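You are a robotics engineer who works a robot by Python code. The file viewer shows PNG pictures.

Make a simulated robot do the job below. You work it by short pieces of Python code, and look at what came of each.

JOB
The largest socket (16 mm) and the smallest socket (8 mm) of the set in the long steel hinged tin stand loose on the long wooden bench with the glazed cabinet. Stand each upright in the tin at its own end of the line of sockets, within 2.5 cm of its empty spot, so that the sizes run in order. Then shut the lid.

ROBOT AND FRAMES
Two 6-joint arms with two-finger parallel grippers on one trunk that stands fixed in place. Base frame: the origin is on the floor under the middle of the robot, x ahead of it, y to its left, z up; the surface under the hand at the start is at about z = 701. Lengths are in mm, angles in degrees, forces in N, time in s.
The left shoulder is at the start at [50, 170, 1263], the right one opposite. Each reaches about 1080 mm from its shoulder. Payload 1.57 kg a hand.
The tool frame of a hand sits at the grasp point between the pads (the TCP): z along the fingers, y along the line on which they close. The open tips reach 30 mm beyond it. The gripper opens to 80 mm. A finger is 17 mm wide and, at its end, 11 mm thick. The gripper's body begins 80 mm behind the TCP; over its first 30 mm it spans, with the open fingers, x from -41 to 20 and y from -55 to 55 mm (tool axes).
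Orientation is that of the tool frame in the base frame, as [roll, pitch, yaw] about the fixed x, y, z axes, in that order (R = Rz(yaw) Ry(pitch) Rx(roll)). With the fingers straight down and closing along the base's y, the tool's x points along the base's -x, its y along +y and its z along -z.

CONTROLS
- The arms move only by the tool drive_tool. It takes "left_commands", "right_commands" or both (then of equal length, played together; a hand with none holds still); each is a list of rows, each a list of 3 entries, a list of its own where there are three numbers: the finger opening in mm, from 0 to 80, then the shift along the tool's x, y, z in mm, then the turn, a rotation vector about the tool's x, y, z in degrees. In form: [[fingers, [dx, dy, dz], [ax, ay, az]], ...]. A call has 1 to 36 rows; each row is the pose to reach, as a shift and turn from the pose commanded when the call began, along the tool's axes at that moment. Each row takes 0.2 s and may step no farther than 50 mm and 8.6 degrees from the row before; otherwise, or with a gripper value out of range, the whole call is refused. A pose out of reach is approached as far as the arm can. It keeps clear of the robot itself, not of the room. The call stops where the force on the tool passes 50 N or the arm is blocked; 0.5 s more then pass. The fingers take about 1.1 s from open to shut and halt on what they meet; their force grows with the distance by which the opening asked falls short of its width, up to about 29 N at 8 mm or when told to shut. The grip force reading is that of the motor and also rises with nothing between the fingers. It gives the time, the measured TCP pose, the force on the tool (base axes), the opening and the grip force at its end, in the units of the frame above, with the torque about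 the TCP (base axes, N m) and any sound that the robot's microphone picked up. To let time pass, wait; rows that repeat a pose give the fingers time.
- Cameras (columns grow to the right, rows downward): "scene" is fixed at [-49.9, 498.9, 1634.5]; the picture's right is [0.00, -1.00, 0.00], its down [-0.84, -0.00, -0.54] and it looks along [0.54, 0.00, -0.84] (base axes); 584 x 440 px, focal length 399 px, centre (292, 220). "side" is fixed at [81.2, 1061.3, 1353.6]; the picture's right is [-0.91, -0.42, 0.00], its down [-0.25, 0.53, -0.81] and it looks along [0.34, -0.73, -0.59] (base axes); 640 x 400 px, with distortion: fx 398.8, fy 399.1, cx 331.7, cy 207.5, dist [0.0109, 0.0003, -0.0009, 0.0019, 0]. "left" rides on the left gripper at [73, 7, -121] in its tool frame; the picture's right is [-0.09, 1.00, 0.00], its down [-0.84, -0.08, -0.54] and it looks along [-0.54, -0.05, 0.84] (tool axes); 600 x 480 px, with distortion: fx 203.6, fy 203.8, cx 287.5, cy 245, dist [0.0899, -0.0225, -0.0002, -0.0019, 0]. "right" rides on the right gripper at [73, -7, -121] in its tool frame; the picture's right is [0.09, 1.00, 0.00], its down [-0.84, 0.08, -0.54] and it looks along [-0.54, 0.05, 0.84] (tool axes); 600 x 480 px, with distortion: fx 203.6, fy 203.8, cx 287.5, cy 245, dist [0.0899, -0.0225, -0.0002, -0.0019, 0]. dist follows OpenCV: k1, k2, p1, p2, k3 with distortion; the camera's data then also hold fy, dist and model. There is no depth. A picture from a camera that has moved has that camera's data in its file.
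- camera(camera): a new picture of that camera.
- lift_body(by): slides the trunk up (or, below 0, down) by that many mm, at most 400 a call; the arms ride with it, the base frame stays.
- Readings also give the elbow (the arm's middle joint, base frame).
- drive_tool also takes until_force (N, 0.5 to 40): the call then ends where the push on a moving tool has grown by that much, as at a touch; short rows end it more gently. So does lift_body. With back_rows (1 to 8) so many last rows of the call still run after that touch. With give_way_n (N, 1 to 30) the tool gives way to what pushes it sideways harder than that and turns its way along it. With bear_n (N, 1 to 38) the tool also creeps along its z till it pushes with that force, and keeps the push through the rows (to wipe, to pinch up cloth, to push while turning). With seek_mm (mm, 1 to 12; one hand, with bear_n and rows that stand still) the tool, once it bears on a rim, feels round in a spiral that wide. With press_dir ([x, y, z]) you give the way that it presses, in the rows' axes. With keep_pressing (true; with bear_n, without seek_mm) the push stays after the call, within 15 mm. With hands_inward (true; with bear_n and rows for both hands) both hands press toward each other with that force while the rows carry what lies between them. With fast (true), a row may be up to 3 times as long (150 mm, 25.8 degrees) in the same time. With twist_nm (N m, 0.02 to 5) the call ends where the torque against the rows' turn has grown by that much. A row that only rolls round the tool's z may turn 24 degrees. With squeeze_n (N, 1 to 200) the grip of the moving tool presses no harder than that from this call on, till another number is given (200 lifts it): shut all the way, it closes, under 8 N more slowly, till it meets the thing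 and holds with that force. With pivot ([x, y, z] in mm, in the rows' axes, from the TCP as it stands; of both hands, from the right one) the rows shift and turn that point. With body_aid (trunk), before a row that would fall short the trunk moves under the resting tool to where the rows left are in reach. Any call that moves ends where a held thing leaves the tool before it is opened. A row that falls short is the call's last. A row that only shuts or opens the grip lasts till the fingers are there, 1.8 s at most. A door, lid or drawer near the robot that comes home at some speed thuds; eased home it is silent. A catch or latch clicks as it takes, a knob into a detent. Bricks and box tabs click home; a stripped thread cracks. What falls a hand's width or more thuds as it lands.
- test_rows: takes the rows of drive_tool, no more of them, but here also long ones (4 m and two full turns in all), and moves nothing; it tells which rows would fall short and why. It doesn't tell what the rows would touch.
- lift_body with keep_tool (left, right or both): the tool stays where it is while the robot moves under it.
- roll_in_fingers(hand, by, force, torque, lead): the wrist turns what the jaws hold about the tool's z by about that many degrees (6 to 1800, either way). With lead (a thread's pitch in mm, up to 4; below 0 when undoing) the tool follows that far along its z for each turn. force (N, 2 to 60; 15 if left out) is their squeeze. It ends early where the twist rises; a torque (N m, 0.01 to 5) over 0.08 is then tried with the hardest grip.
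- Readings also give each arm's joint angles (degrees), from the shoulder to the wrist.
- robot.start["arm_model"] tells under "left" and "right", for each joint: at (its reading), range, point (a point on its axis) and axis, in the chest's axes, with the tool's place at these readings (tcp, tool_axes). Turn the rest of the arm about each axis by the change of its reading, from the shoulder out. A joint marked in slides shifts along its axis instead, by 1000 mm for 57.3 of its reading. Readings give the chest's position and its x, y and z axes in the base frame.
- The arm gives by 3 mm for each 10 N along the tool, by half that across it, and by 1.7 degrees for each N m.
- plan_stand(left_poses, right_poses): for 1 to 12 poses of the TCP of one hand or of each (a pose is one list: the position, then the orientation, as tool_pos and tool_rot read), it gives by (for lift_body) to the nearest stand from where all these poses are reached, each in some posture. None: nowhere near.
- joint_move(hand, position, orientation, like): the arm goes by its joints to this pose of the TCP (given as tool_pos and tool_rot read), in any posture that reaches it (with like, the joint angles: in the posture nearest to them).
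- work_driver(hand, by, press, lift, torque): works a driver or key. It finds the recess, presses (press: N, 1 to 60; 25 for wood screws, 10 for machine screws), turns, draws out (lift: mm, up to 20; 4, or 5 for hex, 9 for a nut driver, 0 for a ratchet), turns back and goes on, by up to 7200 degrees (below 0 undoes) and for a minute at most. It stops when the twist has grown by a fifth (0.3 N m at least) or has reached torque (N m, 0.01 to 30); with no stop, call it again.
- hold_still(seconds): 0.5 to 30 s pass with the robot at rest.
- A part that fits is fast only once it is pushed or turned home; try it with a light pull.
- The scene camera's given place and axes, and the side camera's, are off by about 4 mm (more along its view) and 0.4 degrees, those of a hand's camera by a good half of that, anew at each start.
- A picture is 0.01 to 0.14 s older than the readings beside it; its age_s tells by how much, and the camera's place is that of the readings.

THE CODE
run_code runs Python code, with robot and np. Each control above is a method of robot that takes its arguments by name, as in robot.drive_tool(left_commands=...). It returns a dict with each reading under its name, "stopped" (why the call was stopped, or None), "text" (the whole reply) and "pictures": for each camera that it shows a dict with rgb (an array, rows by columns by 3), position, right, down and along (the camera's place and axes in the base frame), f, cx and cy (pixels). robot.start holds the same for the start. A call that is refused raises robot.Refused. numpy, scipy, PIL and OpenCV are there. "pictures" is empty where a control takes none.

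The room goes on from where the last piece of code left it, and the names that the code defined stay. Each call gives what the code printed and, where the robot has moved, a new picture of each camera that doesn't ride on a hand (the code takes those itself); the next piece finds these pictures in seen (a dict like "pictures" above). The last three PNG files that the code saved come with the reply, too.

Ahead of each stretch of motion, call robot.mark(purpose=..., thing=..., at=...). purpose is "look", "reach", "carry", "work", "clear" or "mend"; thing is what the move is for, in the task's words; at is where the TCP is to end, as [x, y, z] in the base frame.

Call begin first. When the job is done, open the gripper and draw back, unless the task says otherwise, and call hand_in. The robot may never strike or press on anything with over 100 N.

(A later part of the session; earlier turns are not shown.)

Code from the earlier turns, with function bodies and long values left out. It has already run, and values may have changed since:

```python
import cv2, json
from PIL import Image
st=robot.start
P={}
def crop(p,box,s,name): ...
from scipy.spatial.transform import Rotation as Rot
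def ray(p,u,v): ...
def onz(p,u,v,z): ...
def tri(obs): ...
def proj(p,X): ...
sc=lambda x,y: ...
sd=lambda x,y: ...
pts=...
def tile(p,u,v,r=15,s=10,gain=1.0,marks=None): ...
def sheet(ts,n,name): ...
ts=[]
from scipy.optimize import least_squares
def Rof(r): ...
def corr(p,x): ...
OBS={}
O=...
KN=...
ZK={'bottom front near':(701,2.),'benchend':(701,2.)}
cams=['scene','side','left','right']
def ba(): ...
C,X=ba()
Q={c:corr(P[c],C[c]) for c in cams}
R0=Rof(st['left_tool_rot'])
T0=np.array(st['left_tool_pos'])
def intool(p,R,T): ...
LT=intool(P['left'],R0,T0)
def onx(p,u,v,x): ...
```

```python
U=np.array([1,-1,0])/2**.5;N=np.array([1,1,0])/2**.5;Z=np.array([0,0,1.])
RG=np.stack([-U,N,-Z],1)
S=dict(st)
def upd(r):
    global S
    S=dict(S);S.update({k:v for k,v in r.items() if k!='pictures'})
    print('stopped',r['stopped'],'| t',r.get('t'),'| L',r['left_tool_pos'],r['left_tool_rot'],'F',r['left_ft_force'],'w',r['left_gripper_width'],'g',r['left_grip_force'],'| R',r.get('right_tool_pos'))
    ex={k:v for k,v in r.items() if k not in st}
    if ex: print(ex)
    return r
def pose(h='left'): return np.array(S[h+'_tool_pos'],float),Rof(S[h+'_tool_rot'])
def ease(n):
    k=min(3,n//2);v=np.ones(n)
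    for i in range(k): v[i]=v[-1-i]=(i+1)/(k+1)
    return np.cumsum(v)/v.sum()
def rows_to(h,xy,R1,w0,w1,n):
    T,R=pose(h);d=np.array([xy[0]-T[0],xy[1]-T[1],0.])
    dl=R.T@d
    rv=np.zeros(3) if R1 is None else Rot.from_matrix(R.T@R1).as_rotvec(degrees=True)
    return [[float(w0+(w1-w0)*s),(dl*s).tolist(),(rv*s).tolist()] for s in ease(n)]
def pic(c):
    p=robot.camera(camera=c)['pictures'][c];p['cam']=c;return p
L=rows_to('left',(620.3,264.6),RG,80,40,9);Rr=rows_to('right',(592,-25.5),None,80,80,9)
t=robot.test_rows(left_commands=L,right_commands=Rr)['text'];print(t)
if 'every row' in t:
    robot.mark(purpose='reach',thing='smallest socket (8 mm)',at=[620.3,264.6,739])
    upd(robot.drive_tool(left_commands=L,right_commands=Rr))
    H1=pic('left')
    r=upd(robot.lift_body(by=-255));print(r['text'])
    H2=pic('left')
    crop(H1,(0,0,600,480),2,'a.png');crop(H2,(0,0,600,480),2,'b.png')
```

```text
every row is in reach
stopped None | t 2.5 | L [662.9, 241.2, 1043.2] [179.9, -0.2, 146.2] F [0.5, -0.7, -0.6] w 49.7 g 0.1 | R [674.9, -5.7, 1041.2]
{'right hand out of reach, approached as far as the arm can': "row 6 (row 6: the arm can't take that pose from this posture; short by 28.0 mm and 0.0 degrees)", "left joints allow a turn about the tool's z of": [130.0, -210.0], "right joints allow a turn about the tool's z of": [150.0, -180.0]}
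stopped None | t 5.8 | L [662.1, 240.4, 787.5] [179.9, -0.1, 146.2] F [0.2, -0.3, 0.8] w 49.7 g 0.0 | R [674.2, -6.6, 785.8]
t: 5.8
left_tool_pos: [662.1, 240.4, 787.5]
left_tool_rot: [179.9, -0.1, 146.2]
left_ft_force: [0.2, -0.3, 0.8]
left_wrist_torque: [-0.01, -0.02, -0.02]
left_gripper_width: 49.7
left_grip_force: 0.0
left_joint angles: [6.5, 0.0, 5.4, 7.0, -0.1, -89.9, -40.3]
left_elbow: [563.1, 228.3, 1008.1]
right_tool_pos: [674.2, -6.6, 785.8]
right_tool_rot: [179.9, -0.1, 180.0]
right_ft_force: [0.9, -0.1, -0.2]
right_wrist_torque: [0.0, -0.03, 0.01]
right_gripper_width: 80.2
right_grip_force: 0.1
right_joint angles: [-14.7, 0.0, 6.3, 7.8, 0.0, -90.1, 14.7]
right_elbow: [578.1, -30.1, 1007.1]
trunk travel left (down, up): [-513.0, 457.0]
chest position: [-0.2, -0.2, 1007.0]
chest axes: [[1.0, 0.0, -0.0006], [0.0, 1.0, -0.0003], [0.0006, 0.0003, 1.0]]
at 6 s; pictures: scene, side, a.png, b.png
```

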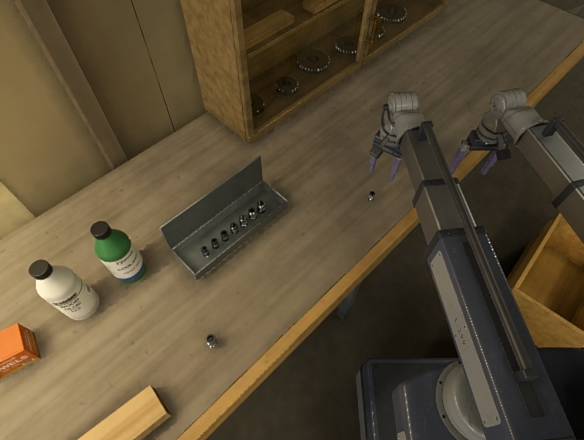

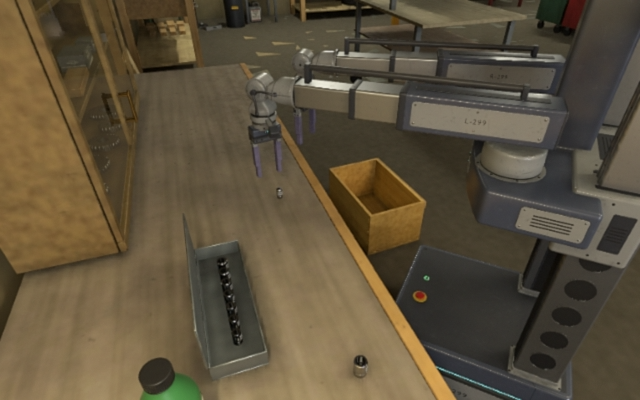

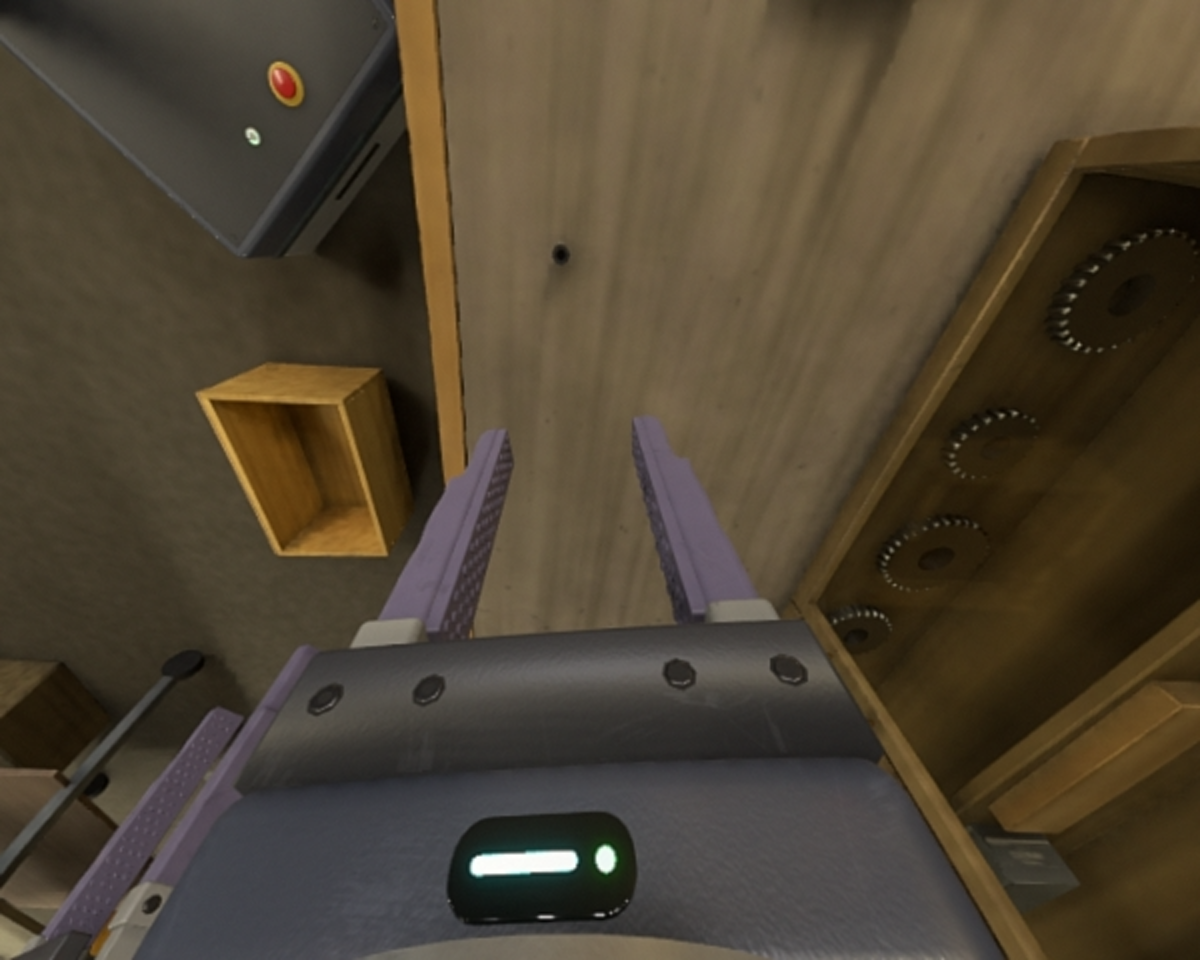

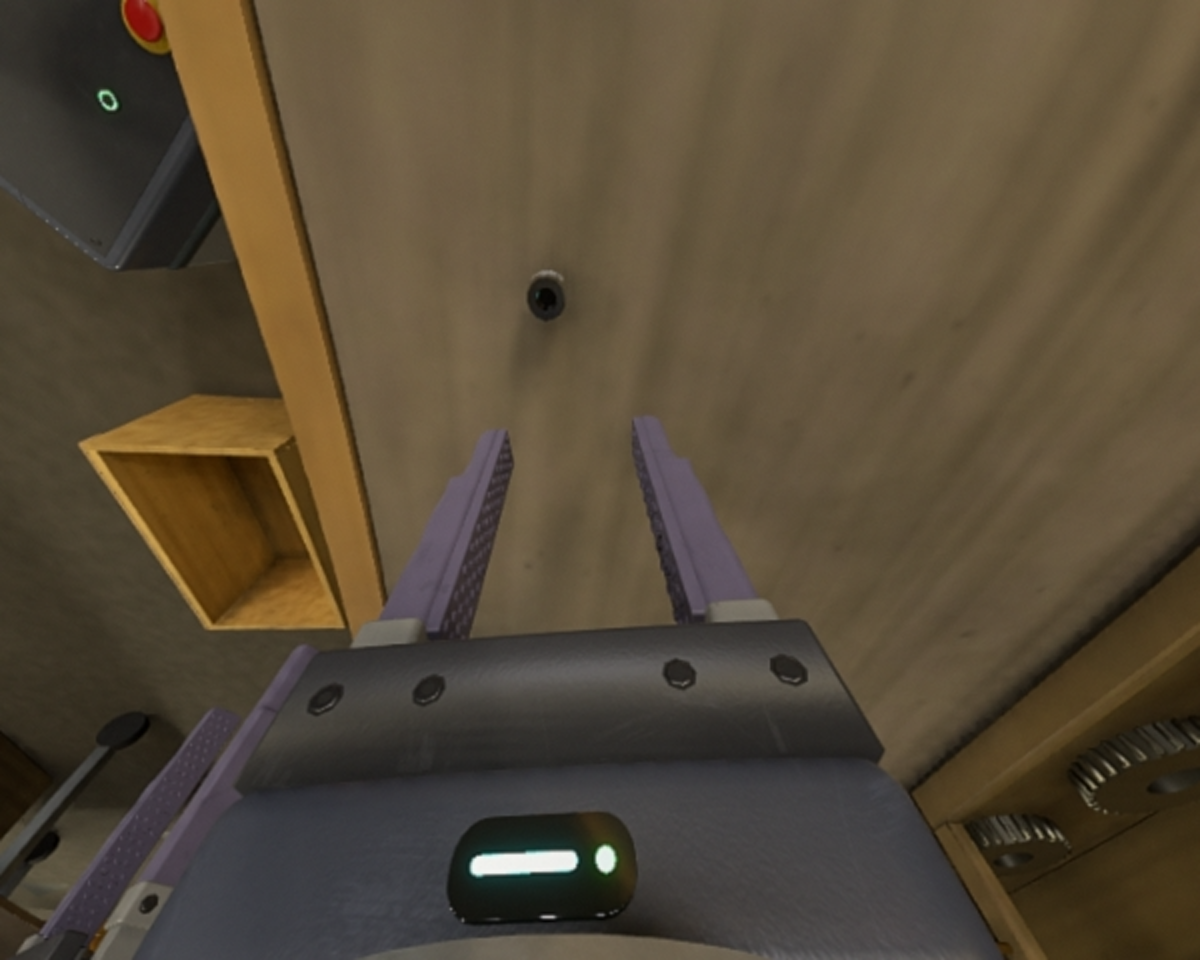

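```python
OBS['small']+= [(H1,280.2,126.8),(H2,272.9,148.7)]
OBS['box2']+= [(H1,193.8,277.8)]
OBS['box1']+= [(H1,137,277.3),(H2,101.5,314.5)]
OBS['cab']+= [(H1,527,70.5)]
OBS['btn']=[(H1,126,68),(H2,53.7,49.7),(P['side'],426,278)]
C,X=ba()
sheet([tile(p,u,v,15,8,1.4) for k in('small','box2','box1','cab','btn') for p,u,v in OBS[k] if p is H1 or p is H2 or k=='btn'],5,'a.png')
def zrange(h,xy,R1,w):
    row=rows_to(h,xy,R1,w,w,2)[-1];ok=[]
    for dz in np.arange(-4,4.1,.5):
        rr=[row[0],[row[1][0],row[1][1],row[1][2]+dz],row[2]]
        if 'every row' in robot.test_rows(**{h+'_commands':[rr]})['text']: ok.append(float(dz))
    return ok
print(zrange('left',X['small'],RG,49.7))
print(zrange('right',(650,-85),None,80))
print(zrange('right',(592,-25.5),None,80))
```

```text
scene [0.14, -2.44, -4.14, 0.03, 0.51, -0.42]
side [0.89, 0.87, 1.33, -0.13, 0.07, -0.04]
left [3.68, -0.32, -5.3, 0.14, 0.09, 0.15]
right [0.16, -0.26, 2.47, 0.19, 0.03, -0.07]
rim front near [364.2 727.9 733.5] [0.3, 0.2]
rim front far [587.3 505.4 734.2] [0.3, 0.2]
rim back near [432.7 796.3 734.1] [0.1, 0.1]
rim back far [653.7 574.1 735.8] [0.0, 0.0]
lid near [433.7 800.  838.4] [0.7, 0.3]
lid far [657.7 576.9 840.9] [0.1, 0.1]
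bottom front near [362.3 730.6 702.1] [0.2, 0.2]
big top [206.7 673.4 732.6] [0.2, 0.1]
small [618.3 266.2 730.5] [0.9, 0.6, 0.2, 0.0, 0.5, 0.2]
cab [821.5 624.9 712.2] [2.1, 0.5, 0.3, 0.1, 0.1]
box1 [ 699.3 -880.9  241.2] [0.2, 1.5, 0.1, 0.7, 2.1]
box2 [ 898.  -650.7  242.2] [0.2, 0.1, 0.2, 0.6]
box3 [ 539.5 -336.1  247.9] [0.2, 0.5, 0.3]
benchend [1477.7 -780.2  700.8] [0.2, 0.2]
f1 [ 793.5  216.5 1011.9] [0.5, 0.3]
f2 [ 793.5  125.8 1012.3] [0.4, 0.3]
f3 [ 814.5   78.8 1011.8] [0.2]
f4 [ 814.6  -11.6 1012.3] [0.2]
btn [206.6 -45.2 264.5] [0.3, 0.5, 0.8]
[-2.0, -1.5, -1.0, -0.5, 0.0, 0.5, 1.0, 1.5, 2.0, 2.5]
[-1.5, -1.0, -0.5, 0.0, 0.5, 1.0, 1.5, 2.0, 2.5, 3.0]
[-1.5, -1.0, -0.5, 0.0, 0.5, 1.0, 1.5, 2.0, 2.5, 3.0]
at 6 s; pictures: scene, side, a.png
```

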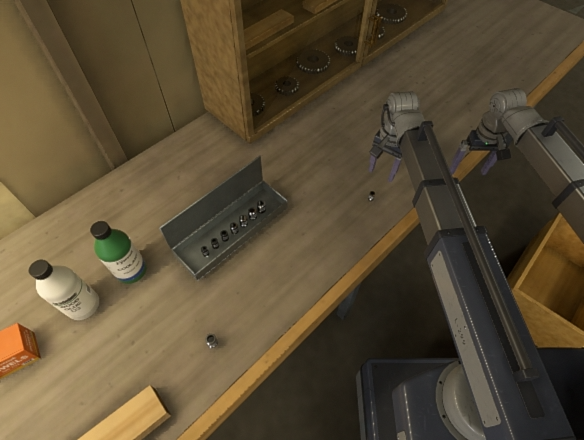

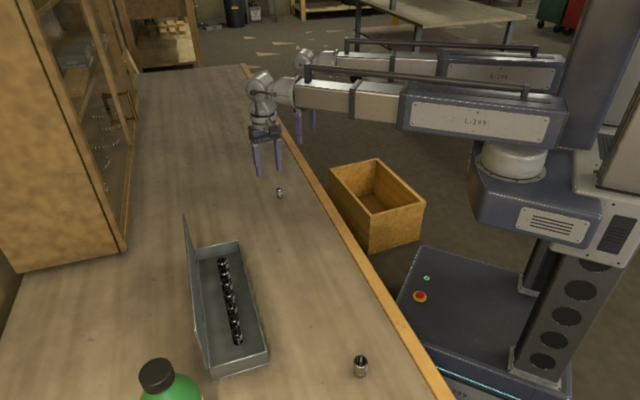

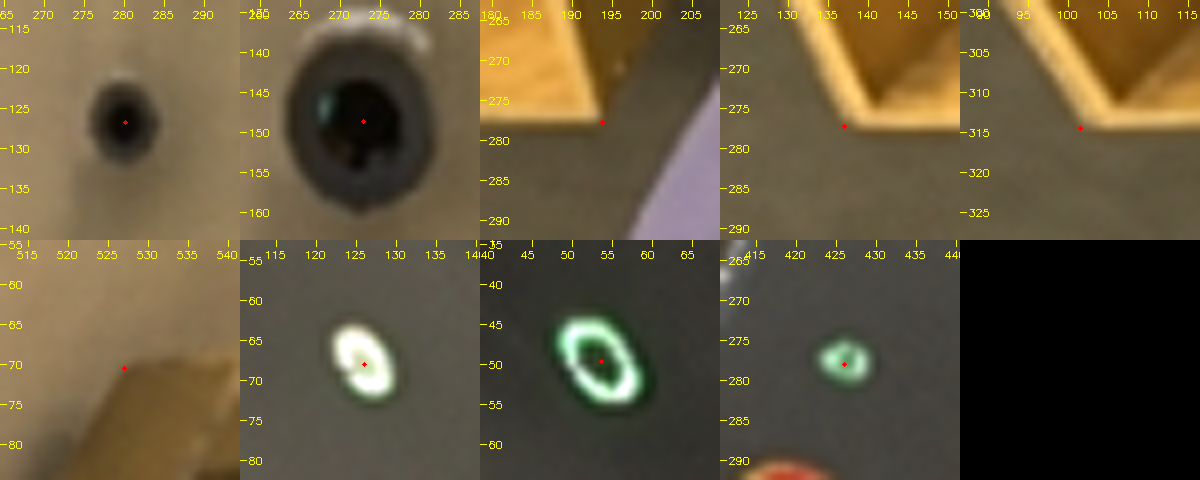

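```python
T,R=pose()
for i,((u,v),x) in enumerate([((506,430),(7.8,-24.85,30)),((513,463),(-7.8,-24.85,30)),((633,419),(7.8,24.85,30)),((633,454),(-7.8,24.85,30))]):
    OBS['t%d'%i]=[(H2,u/2-.25,v/2-.25)];KN['t%d'%i]=(T+R@np.array(x),0.3)
for i,((u,v),x) in enumerate([((470,433),(7.8,-40.1,30)),((478,465),(-7.8,-40.1,30)),((672,415),(7.8,40.1,30)),((670,450),(-7.8,40.1,30))]):
    OBS['tt%d'%i]=[(P['left'],u/2-.25,v/2-.25)];KN['tt%d'%i]=(T0+R0@np.array(x),0.3)
C,X=ba()
sm=X['small']
L=rows_to('left',sm,RG,49.7,36,5);Rr=rows_to('right',(650,-85),None,80,80,5)
for row in Rr: row[1][2]+=0.7
t=robot.test_rows(left_commands=L,right_commands=Rr)['text'];print(t)
if 'every row' in t and np.linalg.norm(sm[:2]-[619,265.5])<4:
    robot.mark(purpose='reach',thing='smallest socket (8 mm)',at=[sm[0],sm[1],741])
    upd(robot.drive_tool(left_commands=L,right_commands=Rr))
    H3=pic('left');crop(H3,(150,120,450,360),4,'a.png')
    print(proj(corr(H3,C['left']),sm))
    crop(pic('side'),(220,60,340,210),7,'b.png')
    crop(pic('right'),(300,0,600,480),2,'c.png')
```

```text
scene [-0.32, -2.12, -6.24, -0.06, 0.55, -0.53]
side [3.02, 0.79, -0.24, -0.19, 0.04, -0.16]
left [1.65, -1.27, -1.45, 0.24, 0.11, 0.13]
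right [-1.3, -1.38, 6.43, 0.33, 0.05, -0.12]
rim front near [362.  727.9 732.3] [0.3, 0.2]
rim front far [586.1 505.2 732.6] [0.3, 0.2]
rim back near [430.6 796.6 732.6] [0.1, 0.1]
rim back far [652.5 574.2 734. ] [0.0, 0.0]
lid near [431.6 800.3 837.5] [0.7, 0.3]
lid far [656.4 577.2 839.6] [0.1, 0.1]
bottom front near [359.8 730.8 701.4] [0.1, 0.1]
big top [204.1 673.  731.8] [0.2, 0.1]
small [618.2 264.3 726.8] [1.0, 0.4, 0.6, 0.3, 0.3, 0.7]
cab [821.6 624.  707.7] [2.6, 0.1, 0.6, 0.3, 0.5]
box1 [ 699.1 -884.3  235.7] [0.5, 1.5, 0.1, 0.9, 2.0]
box2 [ 897.5 -651.1  239.4] [0.2, 0.1, 0.2, 0.8]
box3 [ 539.1 -338.1  244.5] [0.1, 0.4, 0.3]
benchend [1470.1 -771.5  700.8] [0.3, 0.2]
f1 [ 793.4  216.4 1011.3] [0.5, 0.3]
f2 [ 793.4  125.8 1012. ] [0.5, 0.2]
f3 [ 814.4   78.7 1011.7] [0.3]
f4 [ 814.5  -11.5 1012. ] [0.1]
btn [204.8 -47.6 259.6] [0.4, 0.5, 0.4]
t0 [641.6 224.1 757.5] [0.6]
t1 [654.4 215.5 757.4] [0.7]
t2 [669.4 265.8 757.5] [0.6]
t3 [682.4 257.  757.5] [0.5]
tt0 [ 785.9  131.  1012.3] [0.8]
tt1 [ 801.3  130.9 1012.2] [0.2]
tt2 [ 785.8  211.3 1012.3] [0.8]
tt3 [ 801.4  211.3 1012.3] [0.5]
every row is in reach
stopped None | t 7.9 | L [618.1, 265.8, 786.6] [-179.9, 0.1, 135.2] F [0.1, 0.1, -0.5] w 35.0 g 0.2 | R [648.5, -83.4, 787.6]
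{"left joints allow a turn about the tool's z of": [110.0, -220.0], "right joints allow a turn about the tool's z of": [160.0, -180.0]}
[[285.2 207.4]]
at 8 s; pictures: scene, side, a.png, b.png, c.png
```

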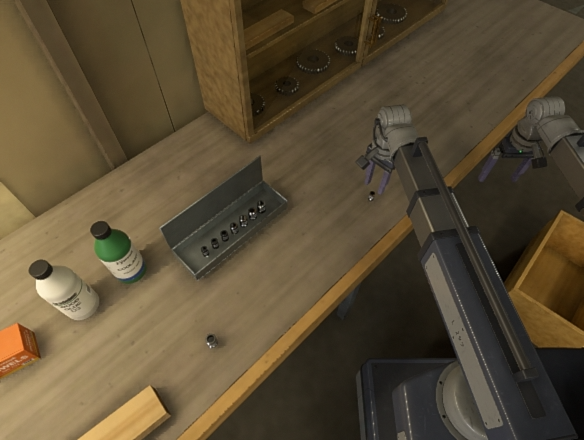

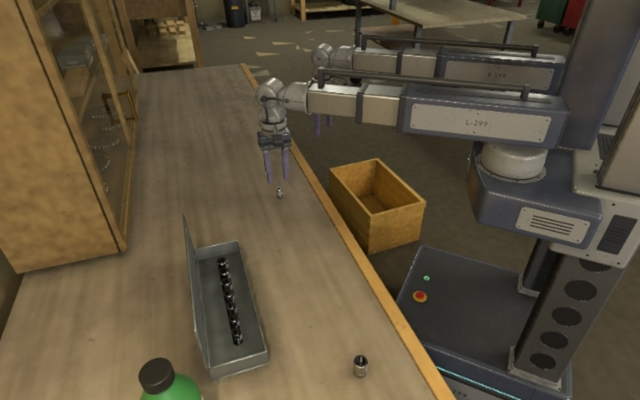

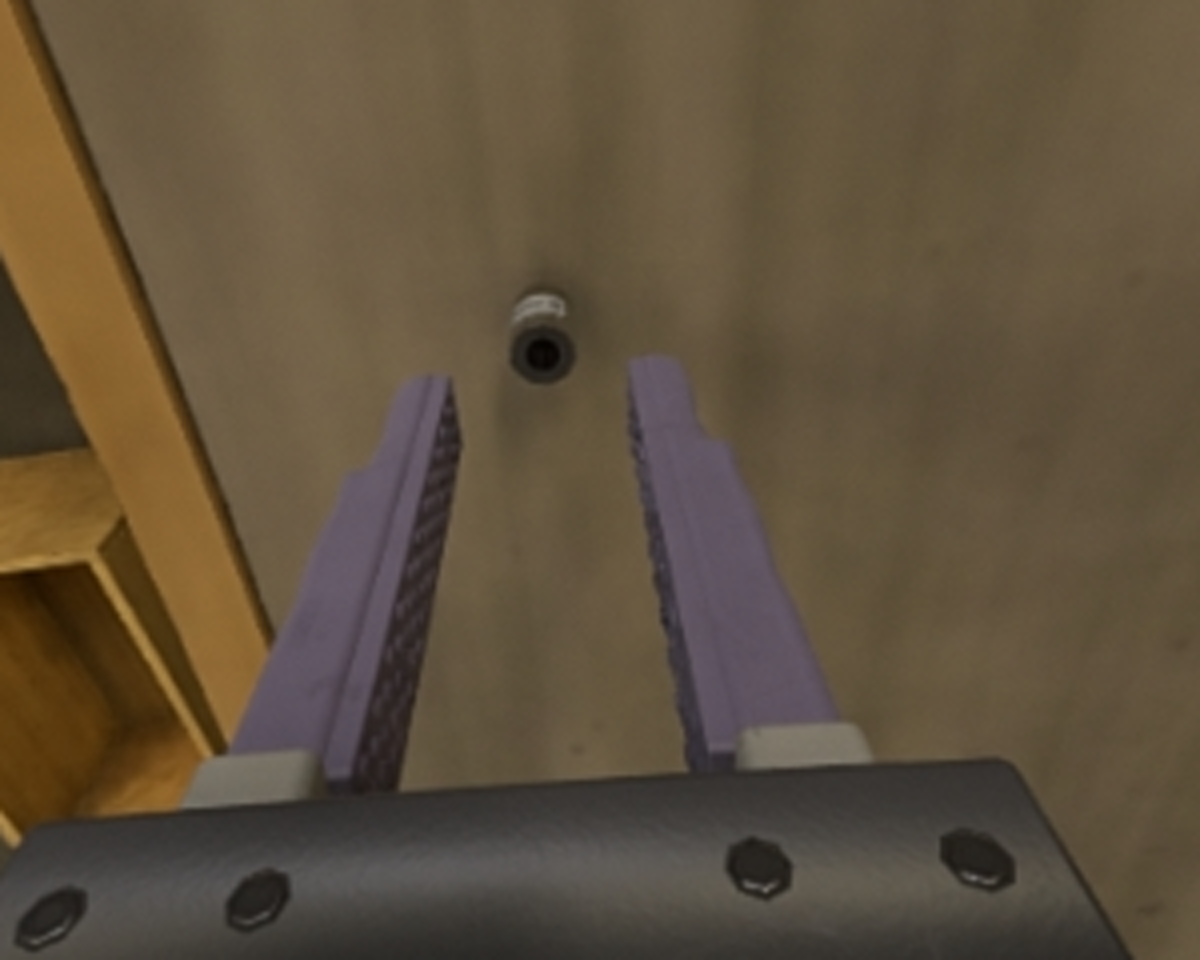

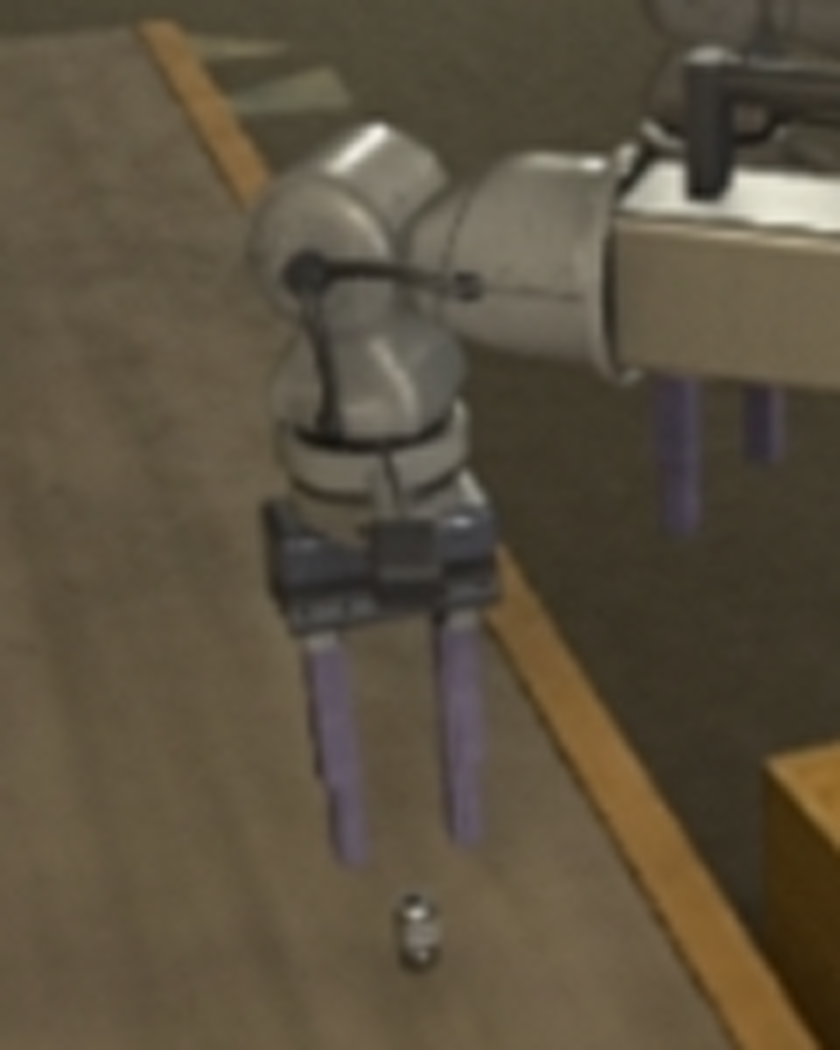

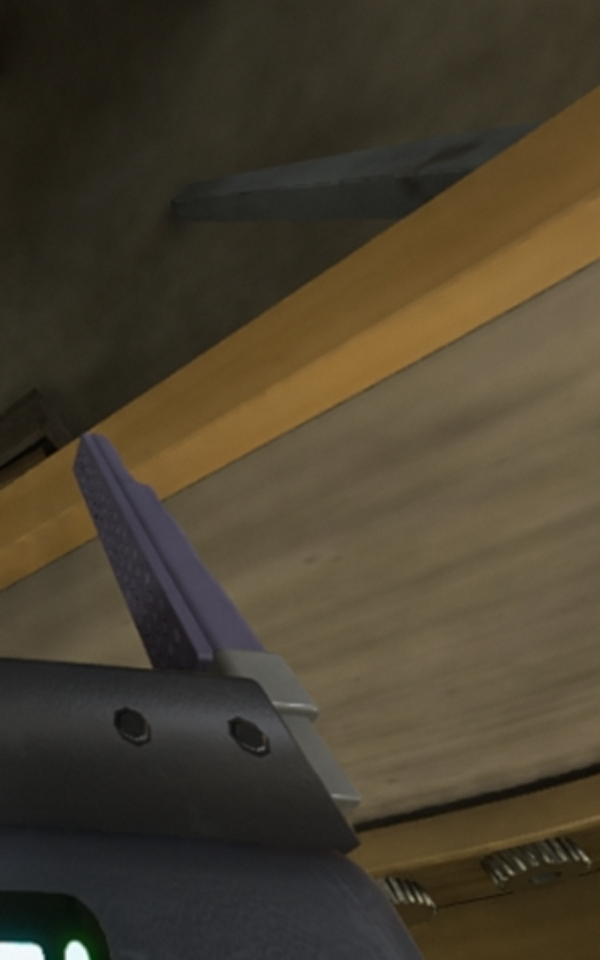

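```python
upd(robot.lift_body(by=-47))
H4=pic('left');crop(H4,(220,170,360,290),8,'a.png')
T,R=pose()
print(proj(corr(H4,C['left']),[sm,[T[0],T[1],727],[T[0],T[1],701]]))
crop(pic('side'),(230,90,330,210),8,'b.png')
```

```text
stopped None | t 8.9 | L [617.1, 264.4, 739.9] [-179.9, 0.1, 135.2] F [0.1, -0.8, -0.2] w 35.0 g 0.0 | R [648.4, -85.1, 739.1]
[[283.8 230.9]
 [282.8 230.2]
 [283.3 215.7]]
at 9 s; pictures: scene, side, a.png, b.png
```

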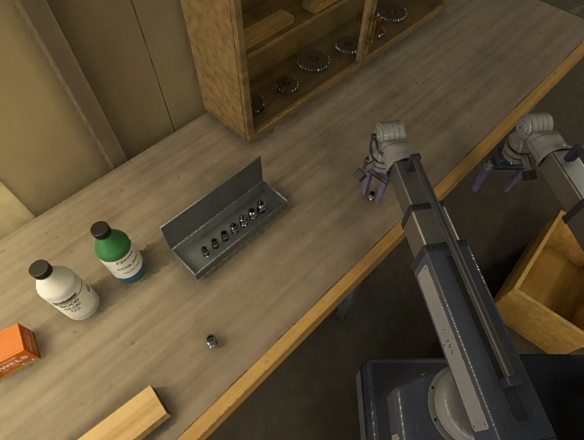

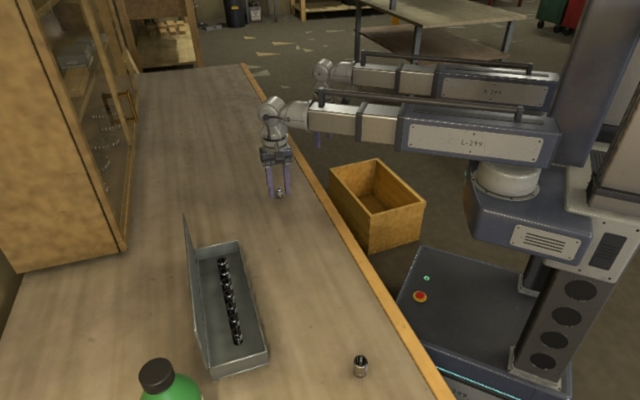

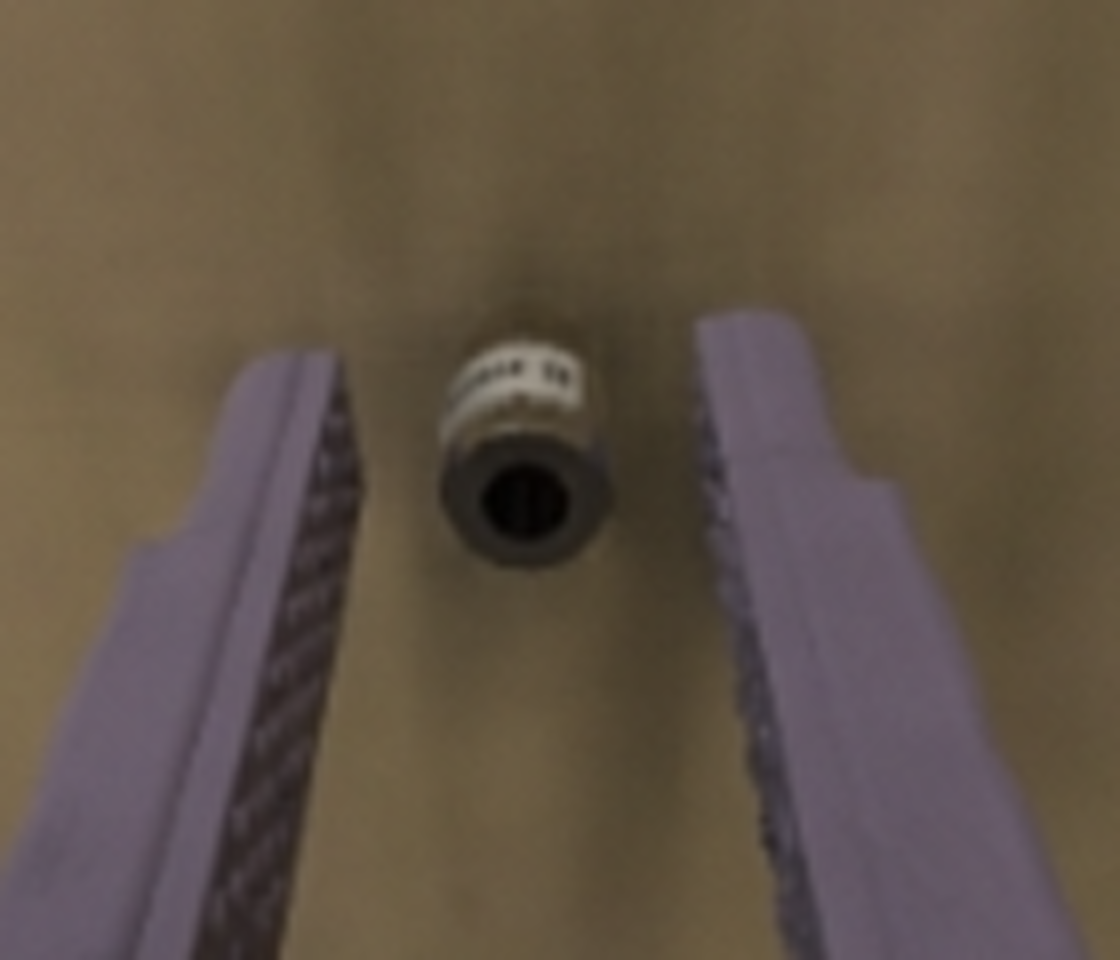

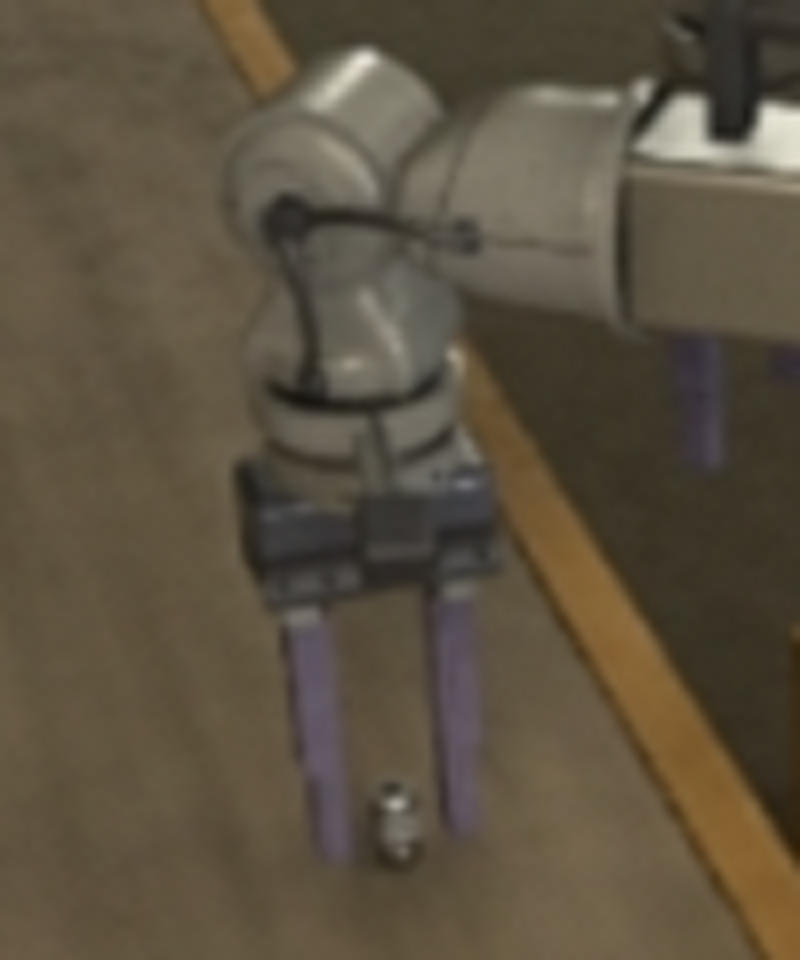

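```python
upd(robot.drive_tool(left_commands=[[0,[0,0,0],[0,0,0]]],squeeze_n=15))
H5=pic('left');zg=S['left_tool_pos'][2]
if 10<S['left_gripper_width']<20:
    robot.mark(purpose='carry',thing='smallest socket (8 mm)',at=[413,743,742])
    upd(robot.lift_body(by=55))
H6=pic('left')
sheet([tile(H5,285,228,40,7,1.3,[]),tile(H6,285,228,40,7,1.3,[])],2,'a.png')
Sd=pic('side');crop(Sd,(225,70,325,190),8,'b.png')
Sc=pic('scene');crop(Sc,(345,90,445,200),8,'c.png')
Q={c:corr(P[c],C[c]) for c in cams}
un=lambda p:np.array([p@U,p@N,p[2]])
for (x,y) in [(378,722),(450,668),(518,613),(585,562),(650,510),(713,460),(775,408)]:
    p=onz(Q['scene'],150+(x+.5)/7-.5,145+(y+.5)/7-.5,730);print(p,un(p))
for k in ['rim front near','rim front far','rim back near','rim back far','lid near','lid far']: print(k,un(X[k]))
```

```text
stopped None | t 10.4 | L [618.0, 264.6, 740.5] [-179.8, 0.0, 135.2] F [1.4, 0.3, 0.2] w 17.0 g 12.8 | R [647.8, -83.0, 741.2]
{'left_mean force': [-0.13, 0.07, 0.14], 'right_mean force': [0.03, -0.07, -0.17], "left joints allow a turn about the tool's z of": [110.0, -220.0]}
stopped None | t 11.5 | L [618.1, 265.4, 797.6] [-179.8, 0.0, 135.2] F [-0.1, -0.6, 0.0] w 17.0 g 12.9 | R [647.7, -83.9, 796.3]
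[436.6 717.8 730. ] [-198.8  816.4  730. ]
[459.8 693.9 730. ] [-165.5  815.7  730. ]
[483.9 670.9 730. ] [-132.2  816.5  730. ]
[506.8 647.5 730. ] [-99.5 816.2 730. ]
[530.7 624.3 730. ] [-66.2 816.8 730. ]
[554.3 601.4 730. ] [-33.3 817.2 730. ]
[579.4 578.3 730. ] [  0.8 818.6 730. ]
rim front near [-258.8  770.7  732.3]
rim front far [ 57.1 771.7 732.6]
rim back near [-258.8  867.7  732.6]
rim back far [ 55.4 867.4 734. ]
lid near [-260.7  871.1  837.5]
lid far [ 56.1 872.3 839.6]
at 12 s; pictures: scene, side, a.png, b.png, c.png
```

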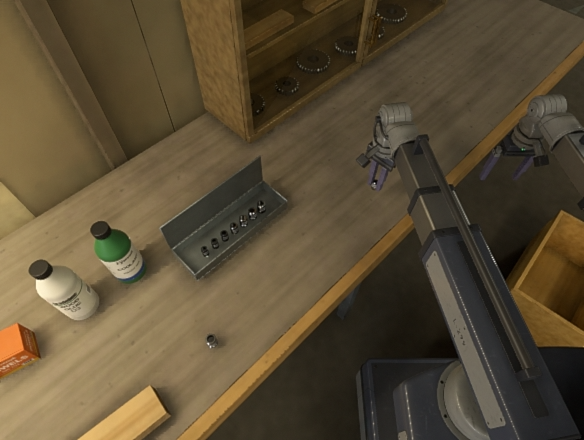

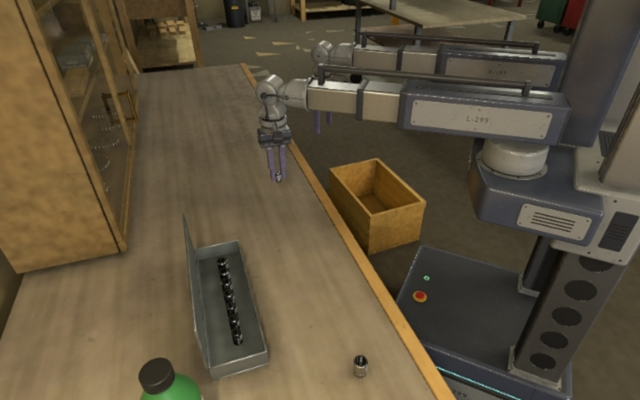

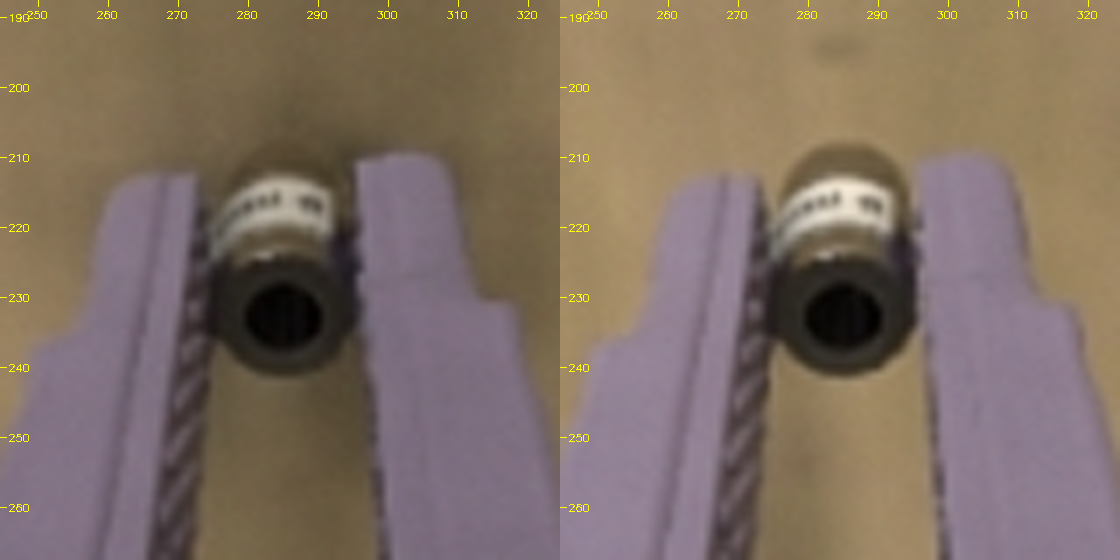

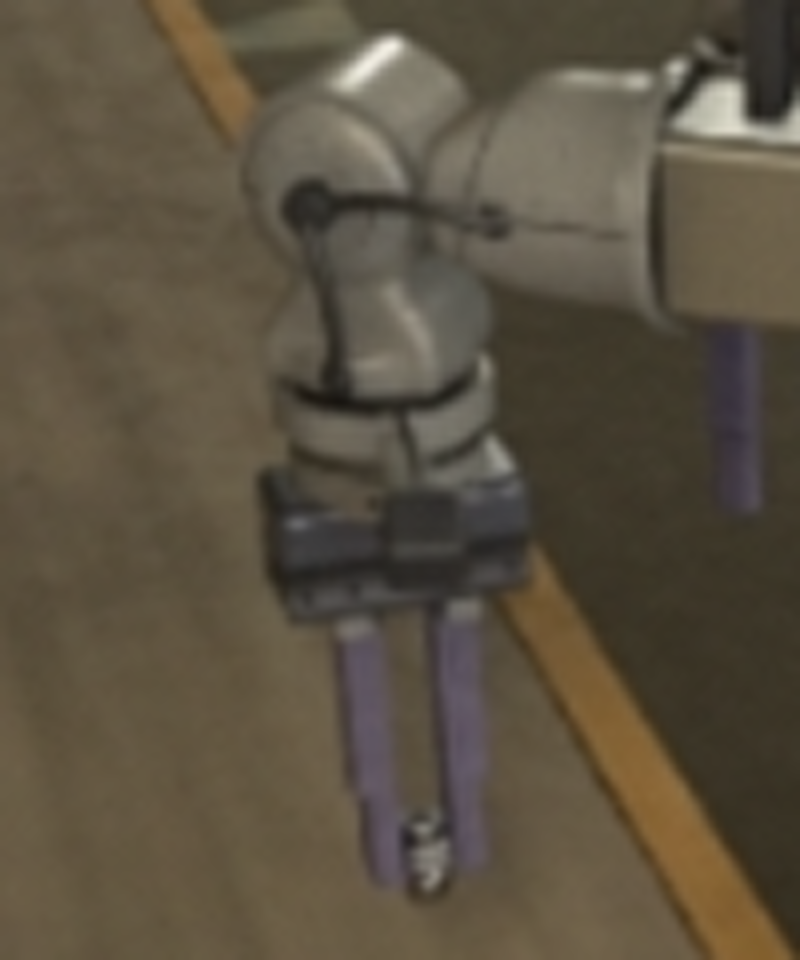

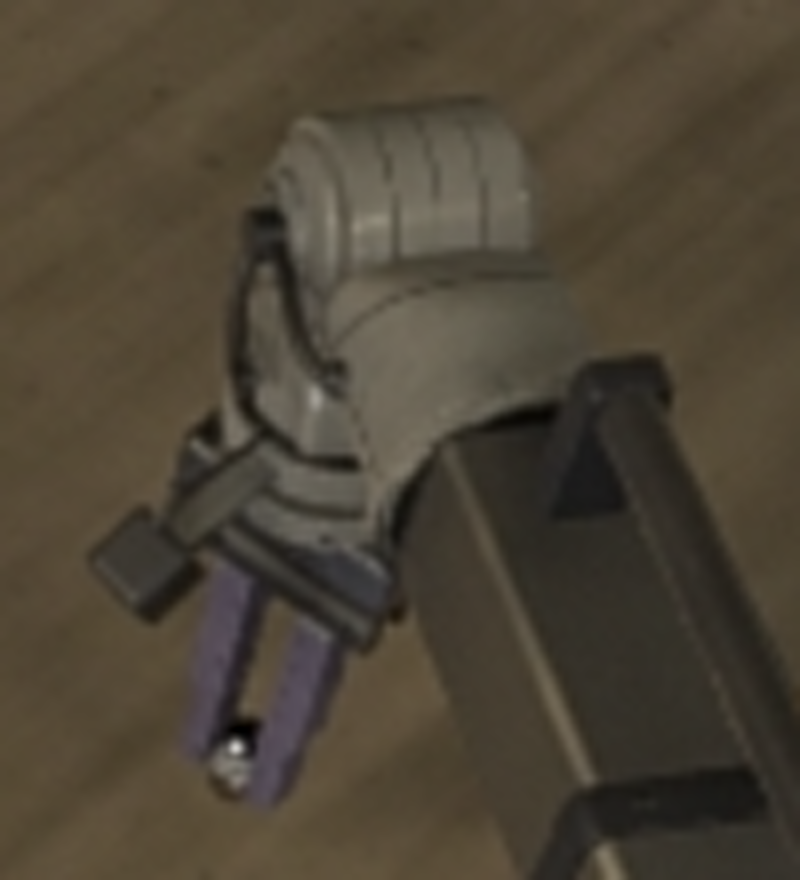

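```python
xy=lambda u,n:(u*U+n*N)[:2]
def zmid(row,h='left'):
    ok=[]
    for dz in np.arange(-5,5.1,.5):
        rr=[row[0],[row[1][0],row[1][1],row[1][2]+float(dz)],row[2]]
        if 'every row' in robot.test_rows(**{h+'_commands':[rr]})['text']: ok.append(float(dz))
    return (ok[0]+ok[-1])/2
def go(p,w0,w1,R1=RG,step=38,n=None):
    T,R=pose();d=np.linalg.norm(T[:2]-np.array(p)[:2])
    n=n or int(np.ceil(d/step))+3
    L=rows_to('left',p,R1,w0,w1,n);dz=zmid(L[-1])
    for row,s in zip(L,ease(n)): row[1][2]+=dz*s
    t=robot.test_rows(left_commands=L)['text'];print(dz,t)
    assert 'every row' in t
    return upd(robot.drive_tool(left_commands=L))
go(xy(-233,816),0,0)
H7=pic('left');crop(H7,(0,0,600,480),2,'a.png');crop(H7,(190,130,410,320),5,'c.png')
Sd=pic('side');crop(Sd,(140,170,320,400),5,'b.png')
print(un(pose()[0]))
```

```text
-1.25 every row is in reach
stopped None | t 12.8 | L [580.5, 350.0, 794.6] [-179.8, 0.2, 135.0] F [0.1, -0.3, -0.5] w 17.0 g 12.9 | R [648.4, -84.3, 795.8]
{'left hand out of reach, approached as far as the arm can': "row 5 (row 5: the arm can't take that pose from this posture; short by 38.0 mm and 0.0 degrees)", "left joints allow a turn about the tool's z of": [100.0, -230.0]}
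[163.  658.  794.6]
at 13 s; pictures: scene, side, a.png, c.png, b.png
```

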